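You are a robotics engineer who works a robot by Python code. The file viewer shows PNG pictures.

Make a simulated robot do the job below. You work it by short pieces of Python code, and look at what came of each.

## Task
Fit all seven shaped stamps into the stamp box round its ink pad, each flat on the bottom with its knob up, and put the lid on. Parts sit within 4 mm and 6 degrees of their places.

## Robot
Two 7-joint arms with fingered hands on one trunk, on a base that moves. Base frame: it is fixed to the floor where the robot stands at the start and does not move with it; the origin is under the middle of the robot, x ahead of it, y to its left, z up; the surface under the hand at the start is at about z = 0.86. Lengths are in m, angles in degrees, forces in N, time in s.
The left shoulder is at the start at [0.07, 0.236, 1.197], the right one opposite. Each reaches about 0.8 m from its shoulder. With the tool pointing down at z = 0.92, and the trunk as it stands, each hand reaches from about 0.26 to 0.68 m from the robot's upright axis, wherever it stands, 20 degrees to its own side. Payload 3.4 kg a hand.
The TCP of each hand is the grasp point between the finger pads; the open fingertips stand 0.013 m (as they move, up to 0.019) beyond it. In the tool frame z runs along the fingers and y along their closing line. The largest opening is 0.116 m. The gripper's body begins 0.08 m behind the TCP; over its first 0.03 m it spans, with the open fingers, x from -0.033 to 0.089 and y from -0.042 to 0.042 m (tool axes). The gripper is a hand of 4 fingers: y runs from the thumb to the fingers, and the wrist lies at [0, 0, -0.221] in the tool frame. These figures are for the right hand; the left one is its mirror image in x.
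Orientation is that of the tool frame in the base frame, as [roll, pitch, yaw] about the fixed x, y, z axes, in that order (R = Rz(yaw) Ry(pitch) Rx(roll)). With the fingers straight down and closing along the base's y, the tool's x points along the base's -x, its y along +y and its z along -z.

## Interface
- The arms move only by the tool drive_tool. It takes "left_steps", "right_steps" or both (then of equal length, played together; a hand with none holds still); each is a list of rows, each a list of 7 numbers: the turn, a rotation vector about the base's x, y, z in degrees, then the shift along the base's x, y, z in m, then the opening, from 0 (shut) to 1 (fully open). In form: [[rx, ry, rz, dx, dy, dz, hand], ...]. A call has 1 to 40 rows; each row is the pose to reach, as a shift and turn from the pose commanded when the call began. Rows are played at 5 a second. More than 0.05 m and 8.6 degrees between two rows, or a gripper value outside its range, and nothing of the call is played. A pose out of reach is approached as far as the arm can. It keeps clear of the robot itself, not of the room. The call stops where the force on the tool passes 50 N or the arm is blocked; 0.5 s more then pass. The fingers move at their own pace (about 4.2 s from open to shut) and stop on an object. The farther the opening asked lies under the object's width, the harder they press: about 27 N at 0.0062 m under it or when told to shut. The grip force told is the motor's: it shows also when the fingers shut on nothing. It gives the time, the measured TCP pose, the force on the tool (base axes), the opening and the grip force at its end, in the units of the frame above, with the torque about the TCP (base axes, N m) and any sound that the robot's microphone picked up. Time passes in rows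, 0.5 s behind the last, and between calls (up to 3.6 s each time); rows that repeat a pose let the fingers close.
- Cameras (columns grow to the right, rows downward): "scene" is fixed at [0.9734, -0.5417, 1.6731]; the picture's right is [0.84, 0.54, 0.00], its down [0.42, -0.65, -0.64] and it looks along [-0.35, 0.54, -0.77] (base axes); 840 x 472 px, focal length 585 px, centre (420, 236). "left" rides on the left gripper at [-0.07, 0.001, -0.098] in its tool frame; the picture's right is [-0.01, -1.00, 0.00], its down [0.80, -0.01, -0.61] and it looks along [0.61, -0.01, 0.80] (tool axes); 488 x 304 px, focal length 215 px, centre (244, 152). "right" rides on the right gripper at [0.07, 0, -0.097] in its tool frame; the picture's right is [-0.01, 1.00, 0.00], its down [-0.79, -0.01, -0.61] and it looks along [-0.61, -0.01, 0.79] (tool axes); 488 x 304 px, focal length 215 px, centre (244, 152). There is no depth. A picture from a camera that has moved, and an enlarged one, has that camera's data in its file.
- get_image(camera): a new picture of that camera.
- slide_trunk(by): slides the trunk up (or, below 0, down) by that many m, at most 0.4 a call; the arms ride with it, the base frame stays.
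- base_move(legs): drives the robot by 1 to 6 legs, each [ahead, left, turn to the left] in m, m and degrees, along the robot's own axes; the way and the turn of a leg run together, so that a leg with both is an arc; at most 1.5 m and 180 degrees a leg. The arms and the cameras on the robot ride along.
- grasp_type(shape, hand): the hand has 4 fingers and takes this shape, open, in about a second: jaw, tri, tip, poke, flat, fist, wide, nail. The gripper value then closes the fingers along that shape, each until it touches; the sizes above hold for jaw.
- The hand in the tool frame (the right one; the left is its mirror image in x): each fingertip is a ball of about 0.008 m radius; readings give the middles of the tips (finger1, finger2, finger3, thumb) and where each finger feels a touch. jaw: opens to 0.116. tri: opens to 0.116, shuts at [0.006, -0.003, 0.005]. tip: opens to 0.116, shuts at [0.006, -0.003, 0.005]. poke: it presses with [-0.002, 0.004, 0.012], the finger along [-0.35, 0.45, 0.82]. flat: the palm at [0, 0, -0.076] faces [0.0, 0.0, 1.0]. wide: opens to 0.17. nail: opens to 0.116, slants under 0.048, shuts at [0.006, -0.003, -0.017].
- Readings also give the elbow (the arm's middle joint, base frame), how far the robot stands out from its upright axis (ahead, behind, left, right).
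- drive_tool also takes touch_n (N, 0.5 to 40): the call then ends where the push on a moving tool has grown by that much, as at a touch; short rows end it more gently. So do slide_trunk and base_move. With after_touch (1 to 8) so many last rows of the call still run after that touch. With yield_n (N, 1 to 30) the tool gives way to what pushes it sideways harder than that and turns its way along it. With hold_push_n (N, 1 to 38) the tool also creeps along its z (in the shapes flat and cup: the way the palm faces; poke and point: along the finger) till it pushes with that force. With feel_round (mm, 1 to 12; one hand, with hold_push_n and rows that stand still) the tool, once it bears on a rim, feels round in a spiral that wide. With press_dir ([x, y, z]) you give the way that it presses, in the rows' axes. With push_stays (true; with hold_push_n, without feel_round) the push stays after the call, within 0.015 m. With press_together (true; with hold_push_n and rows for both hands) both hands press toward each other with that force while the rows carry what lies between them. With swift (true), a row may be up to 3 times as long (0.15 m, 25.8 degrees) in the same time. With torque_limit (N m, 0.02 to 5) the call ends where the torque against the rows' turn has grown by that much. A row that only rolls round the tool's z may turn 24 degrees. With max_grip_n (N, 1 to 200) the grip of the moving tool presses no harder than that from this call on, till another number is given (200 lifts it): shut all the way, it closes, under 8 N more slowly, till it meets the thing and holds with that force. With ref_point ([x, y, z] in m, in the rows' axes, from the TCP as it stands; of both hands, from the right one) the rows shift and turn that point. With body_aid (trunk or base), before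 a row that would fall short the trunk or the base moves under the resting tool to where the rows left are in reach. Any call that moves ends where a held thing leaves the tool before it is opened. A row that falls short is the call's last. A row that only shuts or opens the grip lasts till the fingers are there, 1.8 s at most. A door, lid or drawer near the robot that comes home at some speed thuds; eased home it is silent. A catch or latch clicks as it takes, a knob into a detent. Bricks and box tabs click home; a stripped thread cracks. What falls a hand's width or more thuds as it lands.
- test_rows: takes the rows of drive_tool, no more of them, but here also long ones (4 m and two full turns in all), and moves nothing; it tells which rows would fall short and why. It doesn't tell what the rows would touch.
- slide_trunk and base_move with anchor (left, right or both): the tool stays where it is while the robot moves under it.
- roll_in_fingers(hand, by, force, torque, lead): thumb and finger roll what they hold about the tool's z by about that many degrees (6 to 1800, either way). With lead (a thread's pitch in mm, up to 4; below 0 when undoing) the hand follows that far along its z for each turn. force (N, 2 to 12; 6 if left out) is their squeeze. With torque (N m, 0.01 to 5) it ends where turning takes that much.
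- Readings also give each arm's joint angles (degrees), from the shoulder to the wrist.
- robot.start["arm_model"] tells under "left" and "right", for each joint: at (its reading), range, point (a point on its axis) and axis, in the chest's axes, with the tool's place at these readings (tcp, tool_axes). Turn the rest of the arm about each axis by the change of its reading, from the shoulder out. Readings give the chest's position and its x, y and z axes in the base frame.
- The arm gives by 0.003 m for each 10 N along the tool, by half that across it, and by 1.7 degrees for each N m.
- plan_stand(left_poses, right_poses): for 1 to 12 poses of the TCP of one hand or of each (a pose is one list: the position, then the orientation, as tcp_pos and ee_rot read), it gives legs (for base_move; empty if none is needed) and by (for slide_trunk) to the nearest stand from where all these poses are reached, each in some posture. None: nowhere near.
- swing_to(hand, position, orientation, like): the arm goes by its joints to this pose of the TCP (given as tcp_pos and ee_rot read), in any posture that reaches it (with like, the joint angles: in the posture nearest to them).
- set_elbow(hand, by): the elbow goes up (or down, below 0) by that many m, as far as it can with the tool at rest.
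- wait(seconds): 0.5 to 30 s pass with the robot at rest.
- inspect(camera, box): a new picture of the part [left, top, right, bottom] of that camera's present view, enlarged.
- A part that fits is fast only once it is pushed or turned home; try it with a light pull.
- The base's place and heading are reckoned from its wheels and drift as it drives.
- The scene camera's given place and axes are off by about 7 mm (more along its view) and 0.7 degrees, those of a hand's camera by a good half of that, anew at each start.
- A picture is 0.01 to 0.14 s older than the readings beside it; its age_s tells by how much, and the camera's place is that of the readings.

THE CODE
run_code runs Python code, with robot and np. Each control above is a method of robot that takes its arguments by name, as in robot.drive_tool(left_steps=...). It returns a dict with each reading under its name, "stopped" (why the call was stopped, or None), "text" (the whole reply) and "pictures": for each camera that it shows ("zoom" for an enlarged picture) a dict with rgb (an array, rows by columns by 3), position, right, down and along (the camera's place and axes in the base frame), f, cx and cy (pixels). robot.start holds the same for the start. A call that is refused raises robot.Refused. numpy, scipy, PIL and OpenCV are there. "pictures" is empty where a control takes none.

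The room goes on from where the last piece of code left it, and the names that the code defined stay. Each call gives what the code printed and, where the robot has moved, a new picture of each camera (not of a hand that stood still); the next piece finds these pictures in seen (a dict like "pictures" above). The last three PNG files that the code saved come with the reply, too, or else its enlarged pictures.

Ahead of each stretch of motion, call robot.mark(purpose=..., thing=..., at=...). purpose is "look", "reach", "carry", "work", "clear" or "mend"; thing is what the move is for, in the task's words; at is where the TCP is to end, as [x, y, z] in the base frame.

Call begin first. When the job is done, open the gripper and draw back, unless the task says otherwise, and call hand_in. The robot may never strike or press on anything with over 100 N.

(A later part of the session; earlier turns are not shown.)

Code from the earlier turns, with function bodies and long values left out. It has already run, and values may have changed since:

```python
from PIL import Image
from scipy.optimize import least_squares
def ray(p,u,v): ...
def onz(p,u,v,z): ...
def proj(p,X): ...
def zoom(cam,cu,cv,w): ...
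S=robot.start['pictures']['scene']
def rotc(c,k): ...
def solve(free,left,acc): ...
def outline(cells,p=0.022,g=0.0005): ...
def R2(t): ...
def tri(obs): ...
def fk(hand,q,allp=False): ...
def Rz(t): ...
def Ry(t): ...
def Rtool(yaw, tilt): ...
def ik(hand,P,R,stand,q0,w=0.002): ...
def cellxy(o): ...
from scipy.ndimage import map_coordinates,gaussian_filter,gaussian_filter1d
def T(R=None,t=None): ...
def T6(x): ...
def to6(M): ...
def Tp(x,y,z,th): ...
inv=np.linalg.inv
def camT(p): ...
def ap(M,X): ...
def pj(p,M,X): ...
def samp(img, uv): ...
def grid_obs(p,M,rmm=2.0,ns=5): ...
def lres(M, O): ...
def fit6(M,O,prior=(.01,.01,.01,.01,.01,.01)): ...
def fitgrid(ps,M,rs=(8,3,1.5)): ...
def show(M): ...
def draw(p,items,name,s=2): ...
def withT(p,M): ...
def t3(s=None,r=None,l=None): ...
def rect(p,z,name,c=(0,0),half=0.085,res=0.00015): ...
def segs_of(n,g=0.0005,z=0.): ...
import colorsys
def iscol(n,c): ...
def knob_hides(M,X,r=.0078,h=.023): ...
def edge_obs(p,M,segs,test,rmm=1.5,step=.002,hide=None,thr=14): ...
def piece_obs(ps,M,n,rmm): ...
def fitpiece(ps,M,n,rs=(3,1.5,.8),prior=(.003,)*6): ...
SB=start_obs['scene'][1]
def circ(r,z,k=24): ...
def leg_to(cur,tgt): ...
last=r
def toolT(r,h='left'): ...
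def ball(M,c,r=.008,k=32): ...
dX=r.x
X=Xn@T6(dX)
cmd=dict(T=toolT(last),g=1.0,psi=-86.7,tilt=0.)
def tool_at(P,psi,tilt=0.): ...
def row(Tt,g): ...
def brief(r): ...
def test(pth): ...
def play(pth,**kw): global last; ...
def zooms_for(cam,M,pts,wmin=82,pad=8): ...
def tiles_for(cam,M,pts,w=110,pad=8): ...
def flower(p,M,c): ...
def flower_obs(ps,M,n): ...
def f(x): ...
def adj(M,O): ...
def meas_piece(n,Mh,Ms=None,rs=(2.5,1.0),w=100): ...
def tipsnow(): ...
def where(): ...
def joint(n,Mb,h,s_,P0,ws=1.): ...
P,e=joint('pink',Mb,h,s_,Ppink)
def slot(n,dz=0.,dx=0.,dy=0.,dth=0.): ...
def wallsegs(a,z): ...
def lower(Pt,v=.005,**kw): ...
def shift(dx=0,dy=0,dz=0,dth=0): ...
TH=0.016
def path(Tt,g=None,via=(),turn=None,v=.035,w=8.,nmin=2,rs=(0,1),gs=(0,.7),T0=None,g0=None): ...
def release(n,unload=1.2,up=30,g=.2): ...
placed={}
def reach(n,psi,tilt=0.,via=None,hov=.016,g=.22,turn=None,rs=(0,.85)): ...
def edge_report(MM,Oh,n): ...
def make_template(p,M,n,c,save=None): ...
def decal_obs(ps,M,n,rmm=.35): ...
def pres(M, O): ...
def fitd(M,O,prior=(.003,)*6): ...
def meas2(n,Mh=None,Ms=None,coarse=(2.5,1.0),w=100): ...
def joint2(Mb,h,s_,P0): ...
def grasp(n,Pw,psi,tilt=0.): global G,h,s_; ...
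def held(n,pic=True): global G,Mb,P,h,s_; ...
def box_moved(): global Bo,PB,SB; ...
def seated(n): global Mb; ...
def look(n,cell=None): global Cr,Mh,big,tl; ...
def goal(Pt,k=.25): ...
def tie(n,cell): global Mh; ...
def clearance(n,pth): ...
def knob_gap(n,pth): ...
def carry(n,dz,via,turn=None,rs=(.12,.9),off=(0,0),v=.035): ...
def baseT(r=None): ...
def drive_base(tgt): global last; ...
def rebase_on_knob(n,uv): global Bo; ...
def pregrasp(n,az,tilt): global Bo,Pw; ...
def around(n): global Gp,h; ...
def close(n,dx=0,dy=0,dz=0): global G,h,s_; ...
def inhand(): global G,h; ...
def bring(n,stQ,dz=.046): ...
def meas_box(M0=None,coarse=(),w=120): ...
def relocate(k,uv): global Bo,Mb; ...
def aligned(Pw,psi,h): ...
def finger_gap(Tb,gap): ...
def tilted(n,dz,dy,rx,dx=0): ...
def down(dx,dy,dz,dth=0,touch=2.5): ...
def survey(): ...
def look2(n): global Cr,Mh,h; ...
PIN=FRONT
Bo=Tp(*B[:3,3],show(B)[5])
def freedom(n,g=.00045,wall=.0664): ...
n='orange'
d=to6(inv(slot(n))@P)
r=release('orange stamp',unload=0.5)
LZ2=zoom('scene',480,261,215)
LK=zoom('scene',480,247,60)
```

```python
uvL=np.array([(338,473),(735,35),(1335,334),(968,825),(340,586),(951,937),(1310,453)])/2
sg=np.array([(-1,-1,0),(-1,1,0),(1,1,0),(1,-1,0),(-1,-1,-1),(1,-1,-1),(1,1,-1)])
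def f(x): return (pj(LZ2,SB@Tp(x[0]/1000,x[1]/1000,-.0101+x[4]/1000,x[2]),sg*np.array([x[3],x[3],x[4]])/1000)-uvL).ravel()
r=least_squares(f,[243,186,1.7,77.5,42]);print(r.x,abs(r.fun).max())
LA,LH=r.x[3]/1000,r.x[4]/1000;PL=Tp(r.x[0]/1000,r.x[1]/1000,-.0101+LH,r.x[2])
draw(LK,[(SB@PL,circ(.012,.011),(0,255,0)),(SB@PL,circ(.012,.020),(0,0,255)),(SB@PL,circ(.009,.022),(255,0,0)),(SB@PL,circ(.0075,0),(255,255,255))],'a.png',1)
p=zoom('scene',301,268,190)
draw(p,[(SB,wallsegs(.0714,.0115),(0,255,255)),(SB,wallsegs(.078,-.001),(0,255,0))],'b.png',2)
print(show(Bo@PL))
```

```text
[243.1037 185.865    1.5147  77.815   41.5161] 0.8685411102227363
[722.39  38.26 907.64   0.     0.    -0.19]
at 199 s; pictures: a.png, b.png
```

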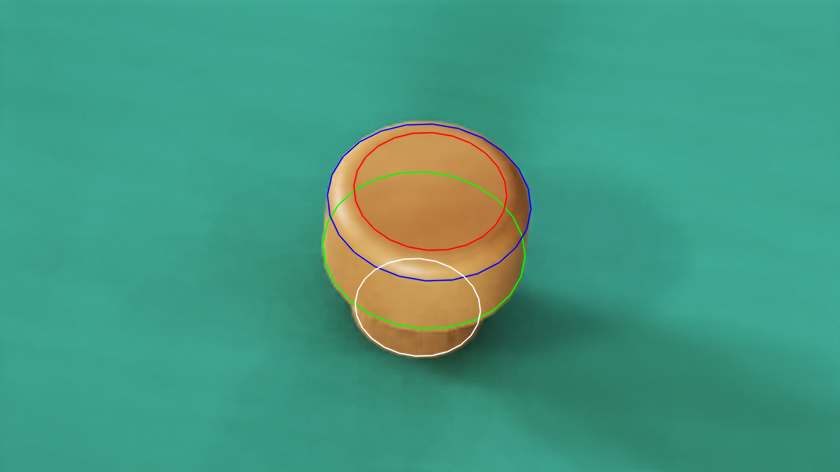

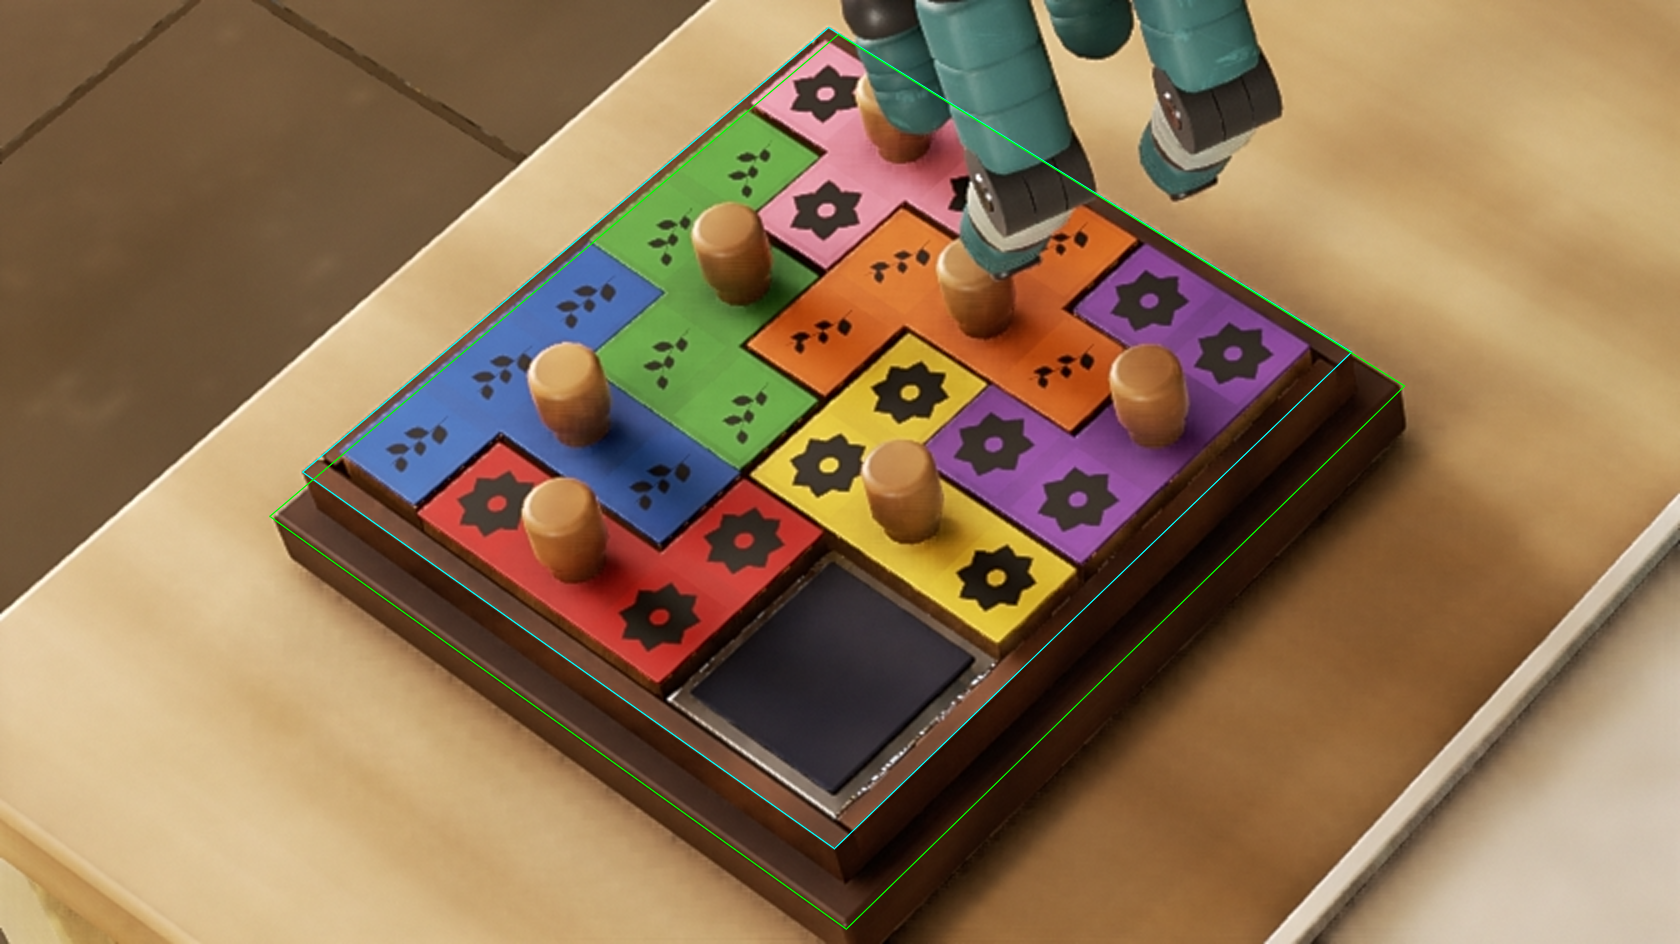

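```python
HL=.016;psi=-100;Pw=Bo@PL;Tg=tool_at(Pw[:3,3]+[0,0,HL],psi);Tt=T(None,[0,0,.018])@Tg;p0=ap(cmd['T'],PIN);p1=ap(Tt,PIN)
pth=path(Tt,.32,via=[p0+[.02,.01,.045],p1+[-.01,-.005,.055]],v=.038);print(np.array([ap(q[0],PIN) for q in pth[::2]]).round(3).tolist())
t=robot.test_rows(left_steps=[row(*q) for q in pth])['text'];print(t)
def teal(c):
    hh,s,v=colorsys.rgb_to_hsv(*(np.asarray(c)/255));return 150<hh*360<185 and s>.35 and v>.1
def wood(c):
    hh,s,v=colorsys.rgb_to_hsv(*(np.asarray(c)/255));return 15<hh*360<50 and s>.25 and v>.2
def lid_draw(p,M,name,s=2): draw(p,[(M,wallsegs(LA,0),(255,0,0)),(M,wallsegs(LA,-LH),(0,0,255)),(M,circ(.012,.02),(0,0,255)),(M,circ(.012,.011),(0,255,0))],name,s)
if t.startswith('every'):
    robot.mark(purpose='reach',thing='lid',at=Tg[:3,3].tolist());r=play(pth)
    p=robot.get_image(camera='left')['pictures']['left'];Cr=camT(p)@T6(dX);lid_draw(p,inv(Cr)@Pw,'a.png')
    lid_draw(zoom('left',242,90,100),inv(Cr)@Pw,'b.png')
```

```text
[[0.491, -0.104, 0.945], [0.532, -0.079, 0.965], [0.594, -0.041, 0.976], [0.657, -0.002, 0.975], [0.709, 0.03, 0.96], [0.722, 0.038, 0.943]]
every row is in reach
left fingertips at the last pose, as now bent (base frame): [[0.743, 0.035, 0.942], [0.748, 0.072, 0.941], [0.711, 0.079, 0.941], [0.705, 0.042, 0.941]]
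t 201.6 stop None tcp [0.7267, 0.0561, 0.9462] [-179.9, -0.2, 79.9] F [0.5, -0.5, 0.9] gap 0.0359 0.2 q [84.0, 135.4, -92.0, 104.2, -87.4, 83.1, -130.8] chest [0.1001, 0.2023, 1.1874]
  tips [[-0.0194, 0.0258, 0.005], [0.019, 0.0262, 0.0051], [0.0194, -0.0253, 0.0054], [-0.0175, -0.0257, 0.0053]] | cmd [725.68  56.97 946.64 180.     0.    80.  ]
  > left joints allow a turn about the tool's z of: [40.0, -300.0]
  > stops so far: 2
at 202 s; pictures: scene, left, a.png, b.png
```

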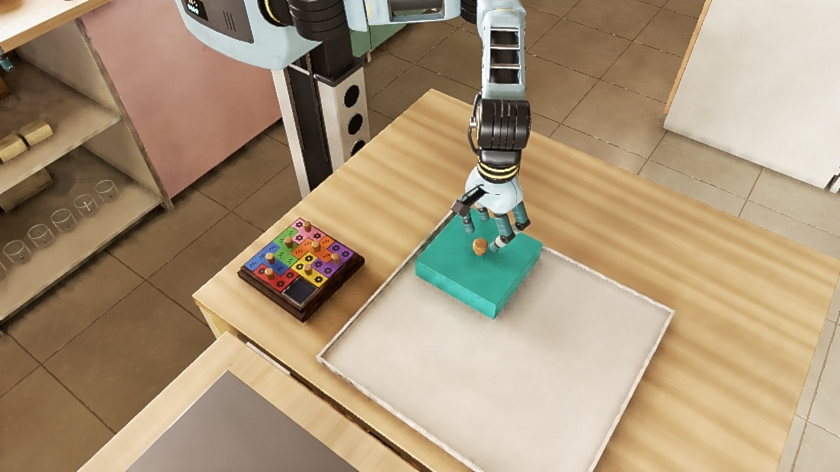

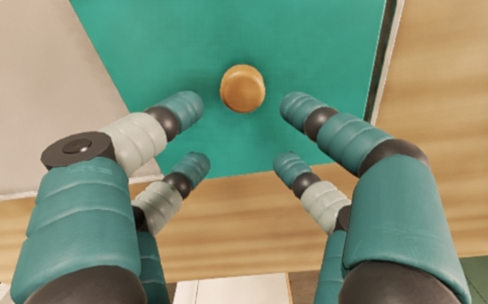

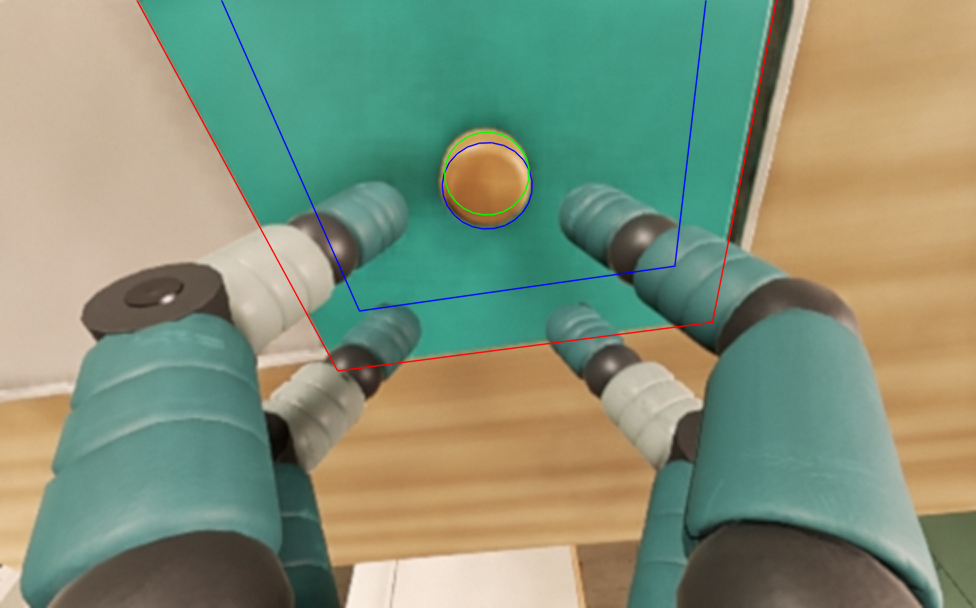

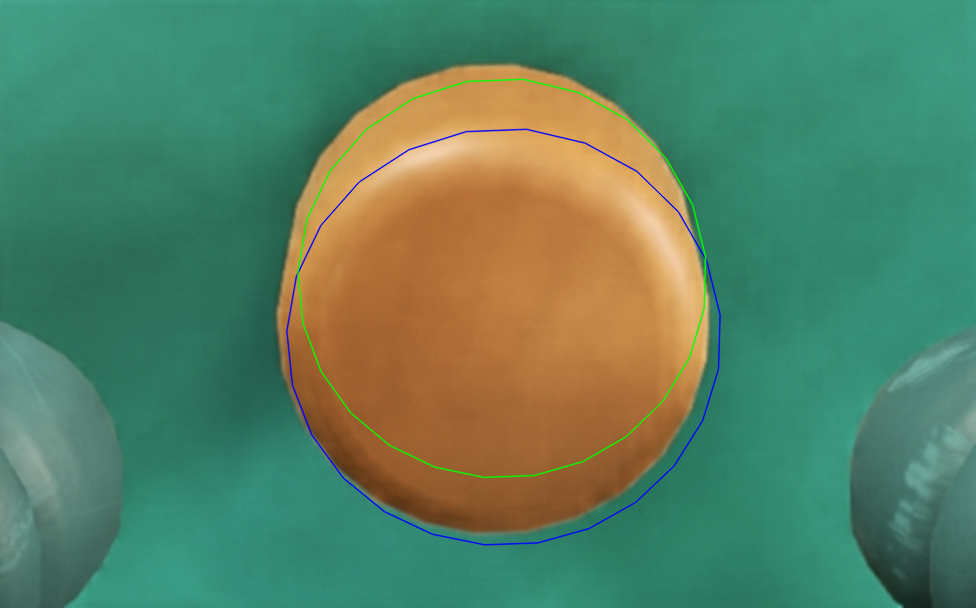

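```python
def knob_arcs(p,M,rmm):
    img=gaussian_filter(p['rgb'].astype(float),(.7,.7,0));c=inv(M)[:3,3];a0=np.arctan2(c[1],c[0]);out=[]
    for a,z in [(a0+t,.011) for t in np.linspace(-1.1,1.1,16)]+[(a0+np.pi+t,.020) for t in np.linspace(-1.5,1.5,20)]:
        n3=np.array([np.cos(a),np.sin(a),0]);Xk=n3*.01195+[0,0,z];ss=np.arange(-rmm,rmm,.04);uv=pj(p,M,Xk+ss[:,None]*n3/1000);col=samp(img,uv);v=col[:,0]-col[:,1]
        if not(wood(col[0]) and teal(col[-1])):continue
        k=np.argmax(v<(v[0]+v[-1])/2);out.append(np.r_[Xk,-n3[1],n3[0],0,(uv[k,0]-p['cx'])/p['f'],(uv[k,1]-p['cy'])/p['f']])
    return np.array(out).reshape(-1,8)
def meas_lid(M,rs=(4,2,1.2)):
    ps=[zoom('left',110,55,170),zoom('left',385,55,170),zoom('left',250,165,200)];pk=zooms_for('left',M,circ(.017,.016).reshape(-1,3))
    for r_ in rs:
        O=np.vstack([edge_obs(p,M,wallsegs(LA,-.0004),teal,r_) for p in ps]+[knob_arcs(pk,M,r_+.3)]*2);M=fit6(M,O,(.01,.01,.01,.1,.1,.01))
    e=lres(M,O);lid_draw(robot.get_image(camera='left')['pictures']['left'],M,'a.png');lid_draw(pk,M,'b.png',1)
    return M,O[abs(e)<.4],e[abs(e)<.4].std()
Ml,O,e=meas_lid(inv(Cr)@Pw);print(len(O),e,show(Cr@Ml),show(cmd['T']@X@Ml),show(Pw))
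kp=.5*ap(cmd['T']@X@Ml,[0,0,HL])+.5*ap(Pw,[0,0,HL])
Tt=tool_at(kp,psi)@T(None,[-.0004,-.0003,0]);r=play(path(Tt,None,v=.008,nmin=5))
Ml,O,e=meas_lid(inv(cmd['T']@X)@Pw);Gp=X@Ml;print(len(O),e,show(toolT(last)@Gp),'knob in tool',ap(Gp,[0,0,HL])*1000)
```

```text
173 0.060348960576699036 [722.8   37.51 907.19  -0.02   0.07  -0.08] [721.85  36.84 907.48  -0.19   0.04   0.12] [722.39  38.26 907.64   0.     0.    -0.19]
t 202.9 stop None tcp [0.7262, 0.0565, 0.9283] [-179.8, -0.2, 79.9] F [0.1, 0.2, 0.3] gap 0.0359 0.1 q [84.1, 134.7, -95.6, 103.9, -88.3, 79.7, -130.5] chest [0.0987, 0.2029, 1.1902]
  tips [[-0.0194, 0.0258, 0.005], [0.019, 0.0262, 0.0051], [0.0194, -0.0253, 0.0054], [-0.0175, -0.0257, 0.0053]] | cmd [725.06  55.95 928.56 180.     0.    80.  ]
  > left joints allow a turn about the tool's z of: [40.0, -300.0]
  > stops so far: 2
159 0.0820241391011012 [723.01  37.51 907.56   0.05   0.21   0.1 ] knob in tool [-19.2795   0.2648   4.675 ]
at 203 s; pictures: scene, left, a.png, b.png
```

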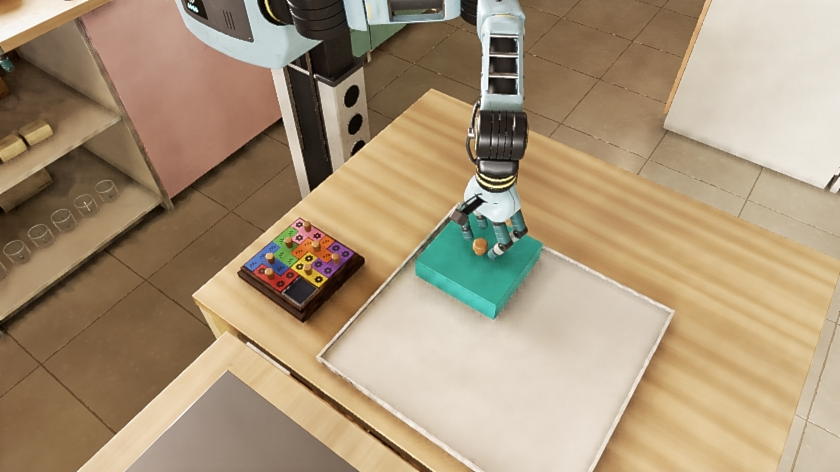

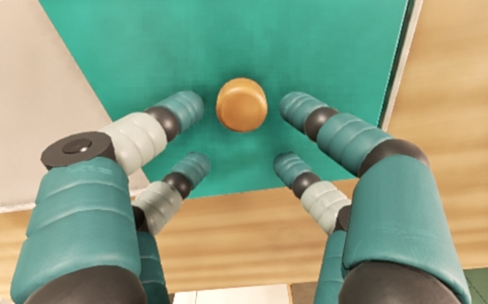

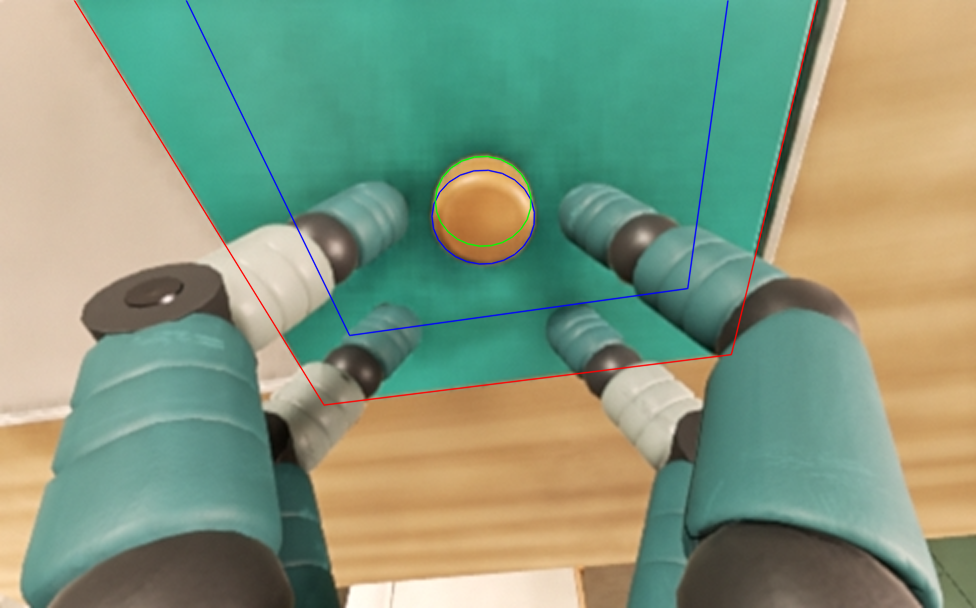

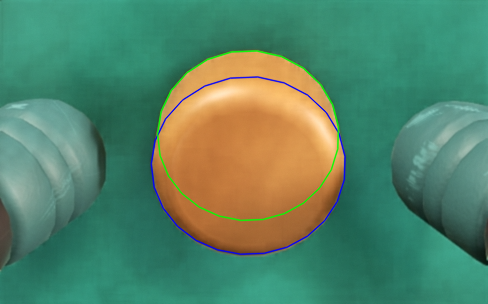

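```python
r=play([(cmd['T'],0.)],max_grip_n=15)
if r['left_finger_force']>10:
    robot.mark(purpose='carry',thing='lid',at=(Bo@Tp(0,0,LH,0)@inv(Gp))[:3,3].tolist())
    r=play(path(T(None,[0,0,.02])@cmd['T'],None,v=.008,nmin=4))
Ml,O,e=meas_lid(inv(X)@Gp);G=X@Ml;print(len(O),e,show(toolT(last)@G),'knob in tool',ap(G,[0,0,HL])*1000)
```

```text
t 204.8 stop None tcp [0.7261, 0.0569, 0.928] [-179.9, -0.2, 79.9] F [-0.5, -0.5, -0.5] gap 0.0126 15.1 q [84.1, 134.7, -95.6, 103.9, -88.4, 79.7, -130.5] chest [0.0986, 0.203, 1.1902]
  tips [[-0.0189, 0.0164, 0.0045], [0.0188, 0.0063, 0.0039], [0.0189, -0.005, 0.0042], [-0.018, -0.0153, 0.0038]] | cmd [725.06  55.95 928.56 180.     0.    80.  ]
  > left_mean force: [0.0, 0.12, 0.12]
  > left_touch: [[-0.019, 0.0119, 0.004], -, -, [-0.018, -0.0104, 0.0038]]
  > left joints allow a turn about the tool's z of: [40.0, -300.0]
  > stops so far: 2
t 206.2 stop None tcp [0.7268, 0.0565, 0.9471] [-179.8, -0.2, 79.9] F [0.8, 0.0, -1.7] gap 0.0126 15.1 q [84.6, 135.1, -92.0, 104.1, -87.7, 83.6, -130.6] chest [0.0982, 0.2039, 1.1874]
  tips [[-0.0189, 0.0164, 0.0045], [0.0188, 0.0063, 0.0039], [0.0189, -0.005, 0.0042], [-0.018, -0.0153, 0.0038]] | cmd [725.06  55.95 948.56 180.     0.    80.  ]
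  > left_touch: [[-0.0186, 0.0121, 0.0052], -, -, [-0.018, -0.0114, 0.0037]]
  > left joints allow a turn about the tool's z of: [40.0, -300.0]
  > stops so far: 2
144 0.10339070225782582 [723.79  37.16 926.78   0.42   0.76  -0.29] knob in tool [-19.661    0.6716   4.2507]
at 206 s; pictures: scene, left, a.png, b.png
```

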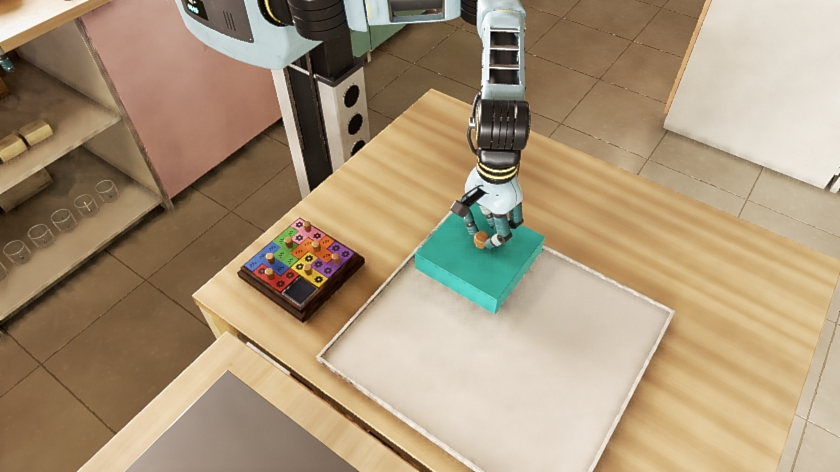

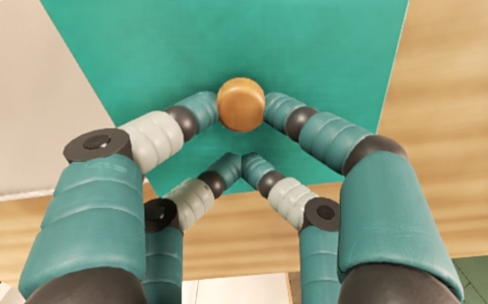

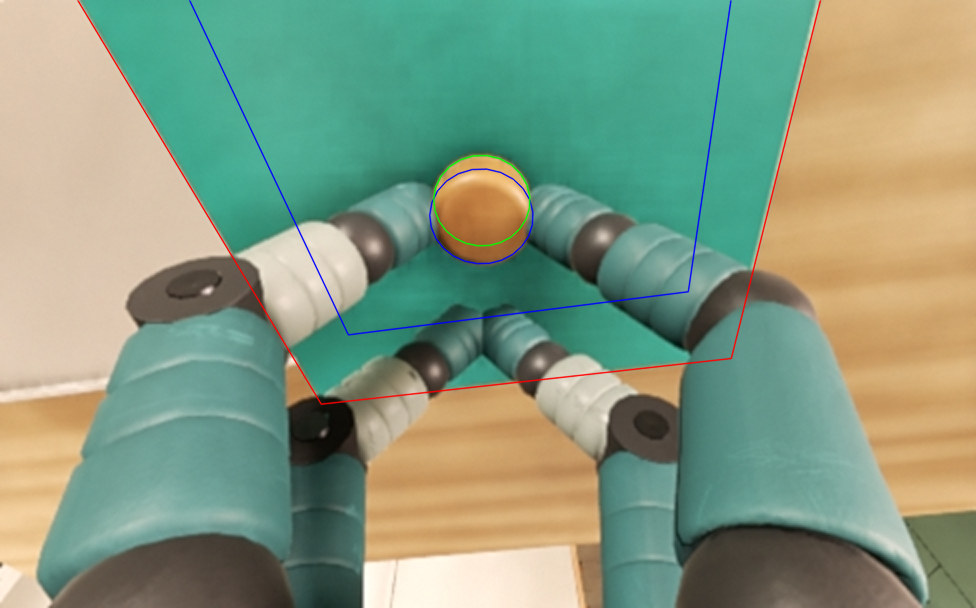

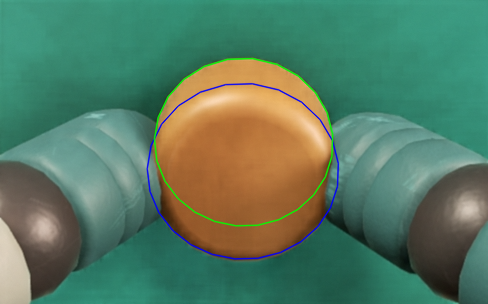

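```python
def lidT(dz,dx=0,dy=0): return Tp(dx,dy,LH+dz,0)
Tt=Bo@lidT(.021)@inv(G);p0=ap(cmd['T'],PIN);p1=ap(Tt,PIN)
pth=path(Tt,0,via=[p0+[-.01,-.01,.035],p0+[-.04,-.03,.045],p1+[0,0,.035],p1+[0,0,.035],p1+[0,0,.03]],v=.028,rs=(0,.8))
L=np.array([(inv(Bo)@q[0]@G)[:3,3]-[0,0,LH] for q in pth])*1000;print(L.round().tolist())
ok=all(z>41 or max(abs(x),abs(y))>160 or max(abs(x),abs(y))<5 for x,y,z in L)
t=robot.test_rows(left_steps=[row(*q) for q in pth+[(Bo@lidT(0)@inv(G),0)]])['text'];print(t,ok)
def lid_now():
    global G,P,Ml
    Ml,O,e=meas_lid(inv(X)@G);G=X@Ml
    Pr=inv(Bo)@toolT(last)@G;Pc_=inv(Bo)@cmd['T']@G;P0=Pr.copy();P0[:3,3]=(Pr[:3,3]+Pc_[:3,3])/2
    ps=zooms_for('scene',SB@P0,np.vstack([wallsegs(LA,0).reshape(-1,3),wallsegs(LA,-LH-.03).reshape(-1,3)]));M=SB@P0
    sil=np.array([wallsegs(LA,-LH)[0],wallsegs(LA,-LH)[1],wallsegs(LA,-.0004)[2],wallsegs(LA,-.0004)[3]])
    for r_ in (4,2,1.2):
        Os=edge_obs(ps,M,sil,teal,r_)
        rr=least_squares(lambda x:np.r_[lres(SB@P0@T6(x),Os),x*np.array([.01,.01,1.,2,2,.01])],to6(inv(SB@P0)@M),loss='soft_l1',f_scale=.15);M=SB@P0@T6(rr.x)
    P=inv(SB)@M;print('in hand',len(O),round(e,3),ap(G,[0,0,HL])*1000,'\nlid in box: reading',show(Pr),'cmd',show(Pc_),'scene',show(P),len(Os),lres(M,Os).std().round(3),'LH',LH)
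    draw(ps,[(M,sil,(255,0,0))],'c.png',2)
if ok and t.startswith('every'): r=play(pth);lid_now()
```

```text
[[240.0, 182.0, 18.0], [231.0, 174.0, 28.0], [214.0, 161.0, 37.0], [192.0, 144.0, 43.0], [170.0, 127.0, 47.0], [148.0, 111.0, 49.0], [125.0, 94.0, 51.0], [103.0, 77.0, 52.0], [81.0, 61.0, 53.0], [58.0, 44.0, 53.0], [36.0, 27.0, 53.0], [14.0, 10.0, 50.0], [1.0, 1.0, 39.0], [0.0, 0.0, 28.0], [0.0, 0.0, 22.0], [-0.0, 0.0, 21.0]]
every row is in reach
left fingertips at the last pose, as now bent (base frame): [[0.491, -0.143, 0.934], [0.488, -0.104, 0.934], [0.477, -0.101, 0.933], [0.459, -0.136, 0.933]] True
t 209.7 stop None tcp [0.4776, -0.1217, 0.9594] [179.5, 0.1, 78.5] F [0.1, 0.2, -1.8] gap 0.0127 14.4 q [76.5, 102.2, -79.3, 132.1, -90.1, 86.4, -70.5] chest [0.0984, 0.2019, 1.188]
  tips [[-0.0189, 0.0164, 0.0045], [0.0188, 0.0063, 0.0039], [0.0189, -0.005, 0.0042], [-0.018, -0.0153, 0.0038]] | cmd [ 477.09 -120.9   958.96  179.38    0.08   78.5 ]
  > left_touch: [[-0.0193, 0.0116, 0.0051], -, -, [-0.0182, -0.0118, 0.0037]]
  > left joints allow a turn about the tool's z of: [100.0, -240.0]
  > stops so far: 2
in hand 137 0.109 [-19.5819   0.7394   4.3325] 
lid in box: reading [ 0.6  -0.74 62.88 -0.05  0.02 -0.21] cmd [ 0.11  0.05 62.43 -0.06 -0.1  -0.21] scene [ 0.35 -0.34 62.66 -0.05  0.02 -0.21] 132 0.291 LH 0.04151610579888372
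at 210 s; pictures: scene, left, a.png, b.png, c.png
```

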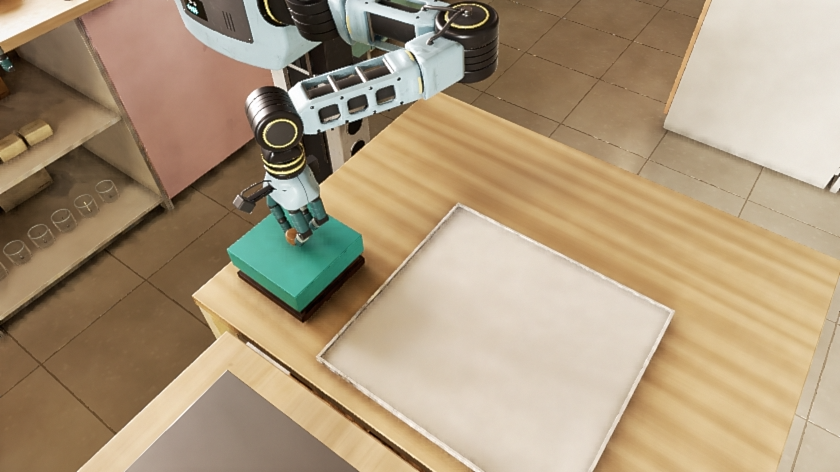

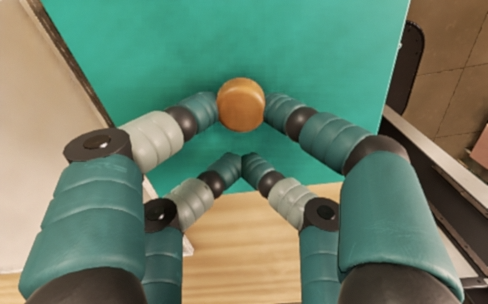

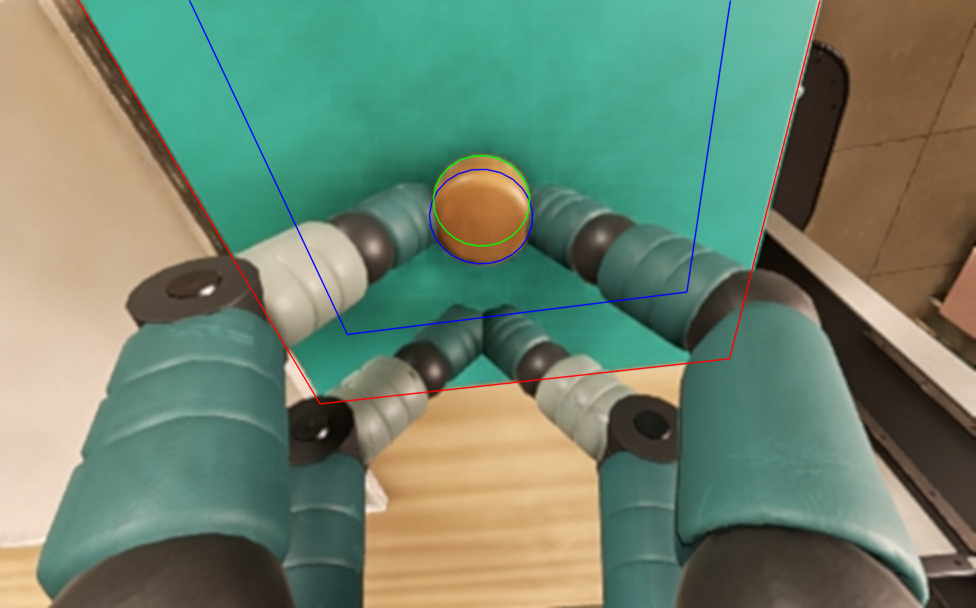

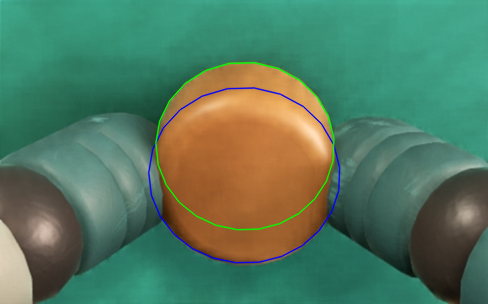

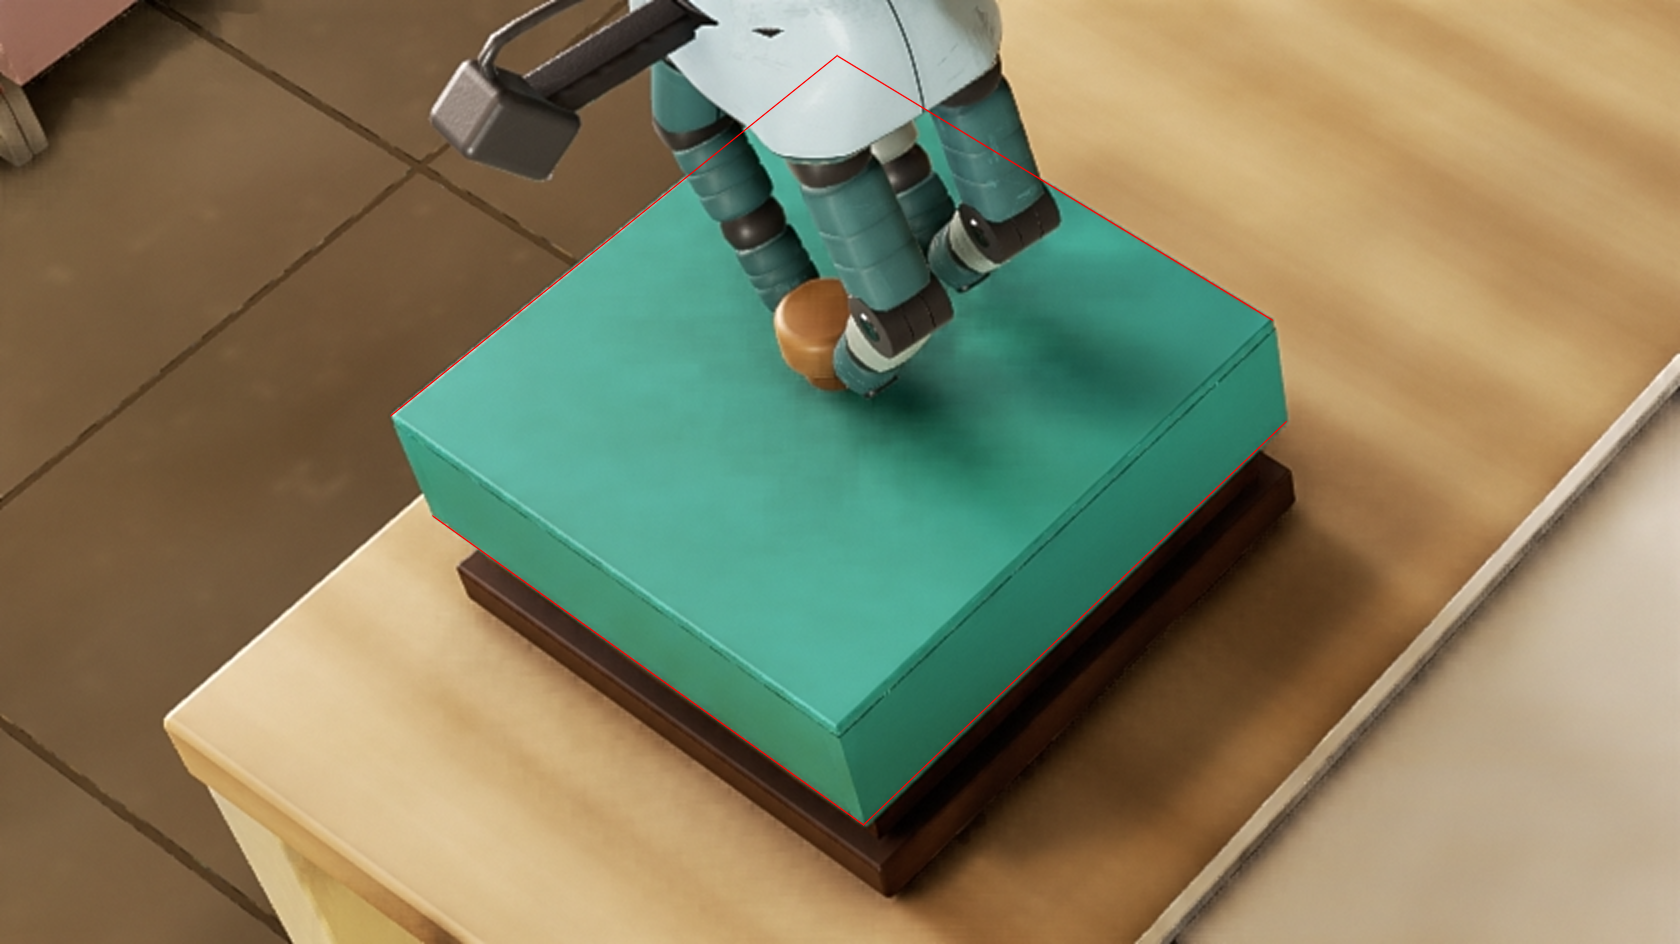

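```python
r=down(-.2,.2,-23.2,.2,touch=5);lid_now()
```

```text
t 212.3 stop None tcp [0.478, -0.1216, 0.9379] [179.4, 0.2, 78.6] F [0.2, -2.5, 2.3] gap 0.0119 15.2 q [74.1, 102.1, -81.5, 132.2, -93.0, 82.5, -70.0] chest [0.0985, 0.2018, 1.1881]
  tips [[-0.0189, 0.0164, 0.0045], [0.0188, 0.0063, 0.0039], [0.0189, -0.005, 0.0042], [-0.018, -0.0153, 0.0038]] | cmd [ 476.83 -120.68  935.76  179.38    0.08   78.7 ]
  > left_touch: [[-0.0188, 0.0119, 0.005], -, -, [-0.0174, -0.0107, 0.0047]]
  > left joints allow a turn about the tool's z of: [100.0, -240.0]
  > stops so far: 2
in hand 142 0.107 [-19.7176   0.7517   4.1906] 
lid in box: reading [ 1.04 -0.74 41.56  0.05 -0.04  0.15] cmd [-0.11  0.18 39.38  0.16 -0.07  0.24] scene [ 0.47 -0.28 40.47  0.05 -0.04  0.15] 101 0.459 LH 0.04151610579888372
at 212 s; pictures: scene, left, a.png, b.png, c.png
```

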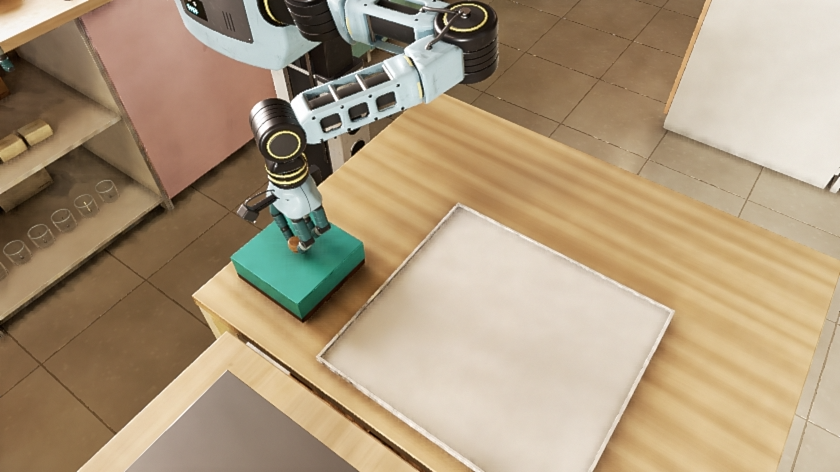

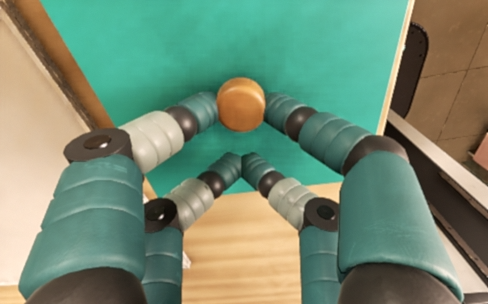

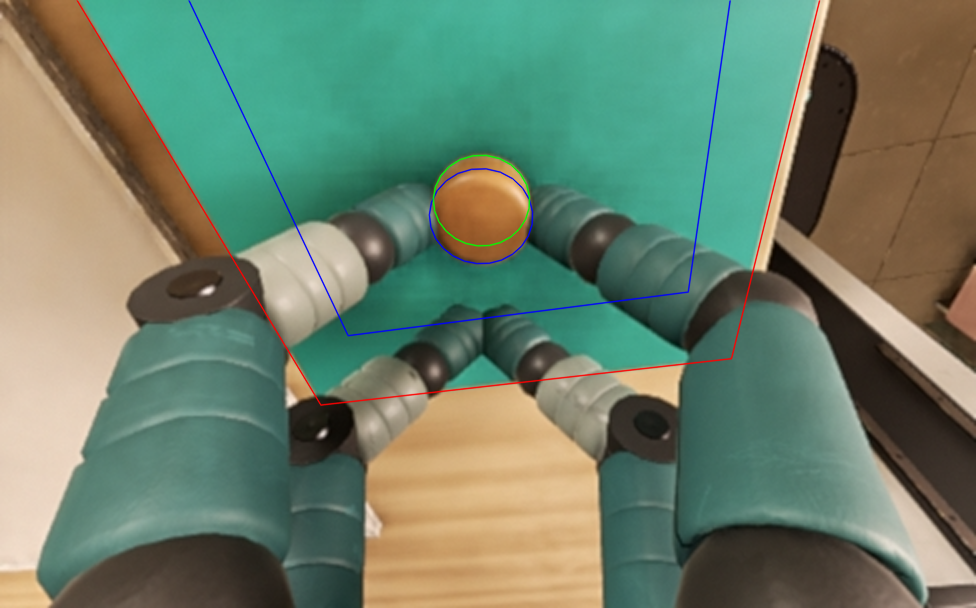

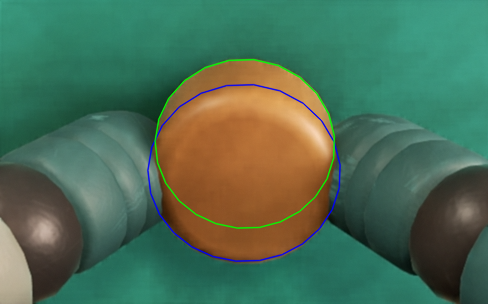

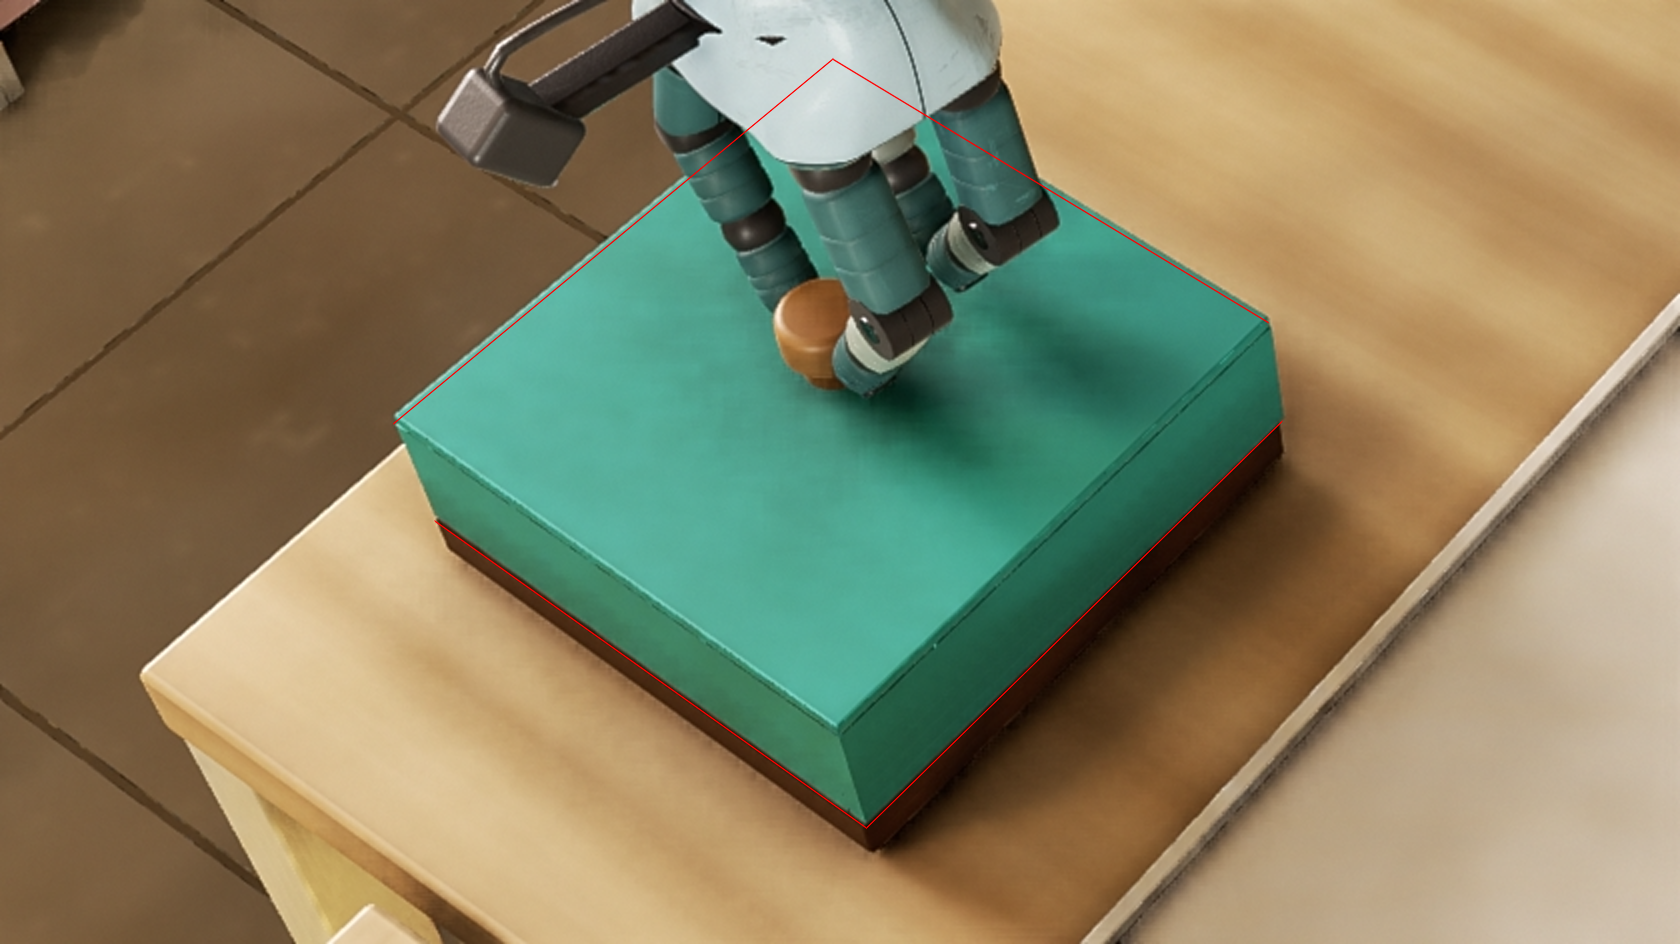

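```python
ims=[]
for c in ((-1,-1),(1,-1),(1,1)):
    u=pj(S,SB,np.array([c[0]*.078,c[1]*.078,0]));p=zoom('scene',*u,60);im=(255*(p['rgb']/255)**.6).astype(np.uint8);ims.append(im[:,170:670])
Image.fromarray(np.hstack(ims)).save('a.png')
```

```text
at 212 s; pictures: a.png
```

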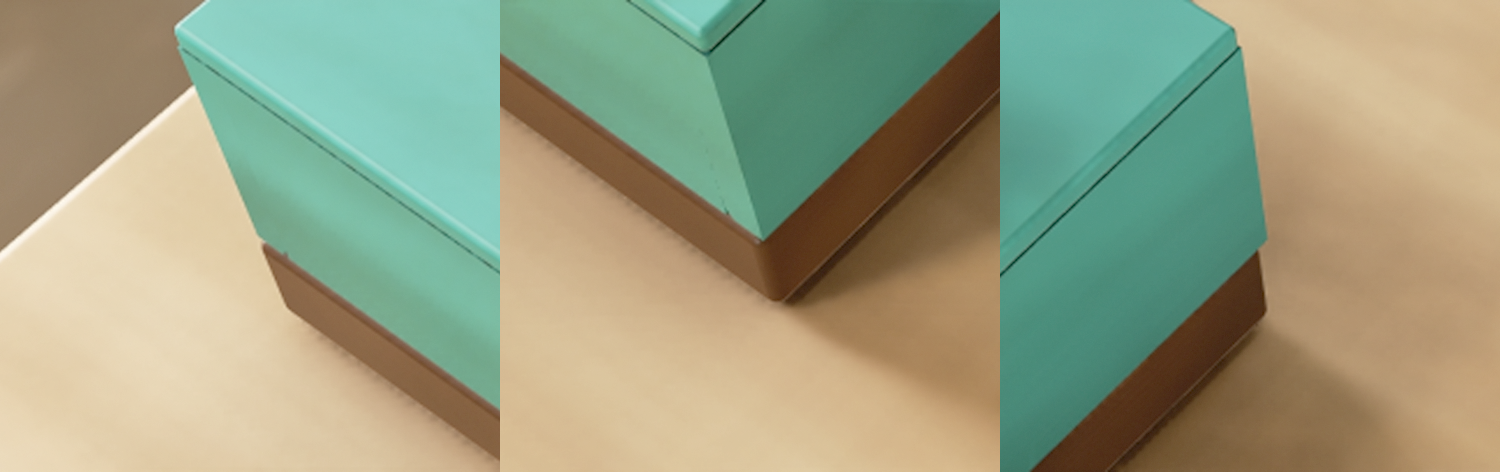

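```python
T1=shift(dz=1.6);T2=shift(dz=5);Tt=shift(-10,-30,140)
robot.mark(purpose='clear',thing='lid',at=Tt[:3,3].tolist())
pth=[(T1,.22),(T1,.28),(T2,.32)]+path(Tt,.8,via=[ap(T2,PIN)+[0,0,.08]],v=.025,T0=T2,g0=.32,gs=(0,.8));test(pth)
r=play(pth)
p=zoom('scene',298,262,230);Image.fromarray(p['rgb']).resize((1260,708),Image.LANCZOS).save('a.png')
sil=np.array([wallsegs(LA,-LH)[0],wallsegs(LA,-LH)[1],wallsegs(LA,-.0004)[2],wallsegs(LA,-.0004)[3]]);M=SB@lidT(0)
for r_ in (2.5,1.2): O=edge_obs(p,M,sil,teal,r_);M=fit6(M,O,(.01,.01,5,.05,.05,.01))
print('lid in box',show(inv(SB)@M),len(O),lres(M,O).std())
```

```text
every row is in reach
left fingertips at the last pose, as now bent (base frame): [[0.48, -0.173, 1.071], [0.476, -0.133, 1.071], [0.465, -0.131, 1.071], [0.447, -0.165, 1.071]]
t 215.9 stop None tcp [0.4656, -0.1517, 1.0763] [179.5, 0.0, 78.6] F [-0.4, 0.6, -0.5] gap 0.0936 0.0 q [83.8, 90.3, -62.4, 123.1, -78.5, 107.9, -66.2] chest [0.0983, 0.2018, 1.188]
  tips [[-0.019, 0.0539, 0.0052], [0.0186, 0.0538, 0.0053], [0.0188, -0.055, 0.0047], [-0.0181, -0.054, 0.0055]] | cmd [ 465.95 -150.37 1075.76  179.38    0.08   78.7 ]
  > left joints allow a turn about the tool's z of: [100.0, -230.0]
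  > stops so far: 2
lid in box [ 0.79  1.56 41.52 -1.29  1.39  0.81] 214 0.13224555906046784
at 216 s; pictures: scene, left, a.png
```

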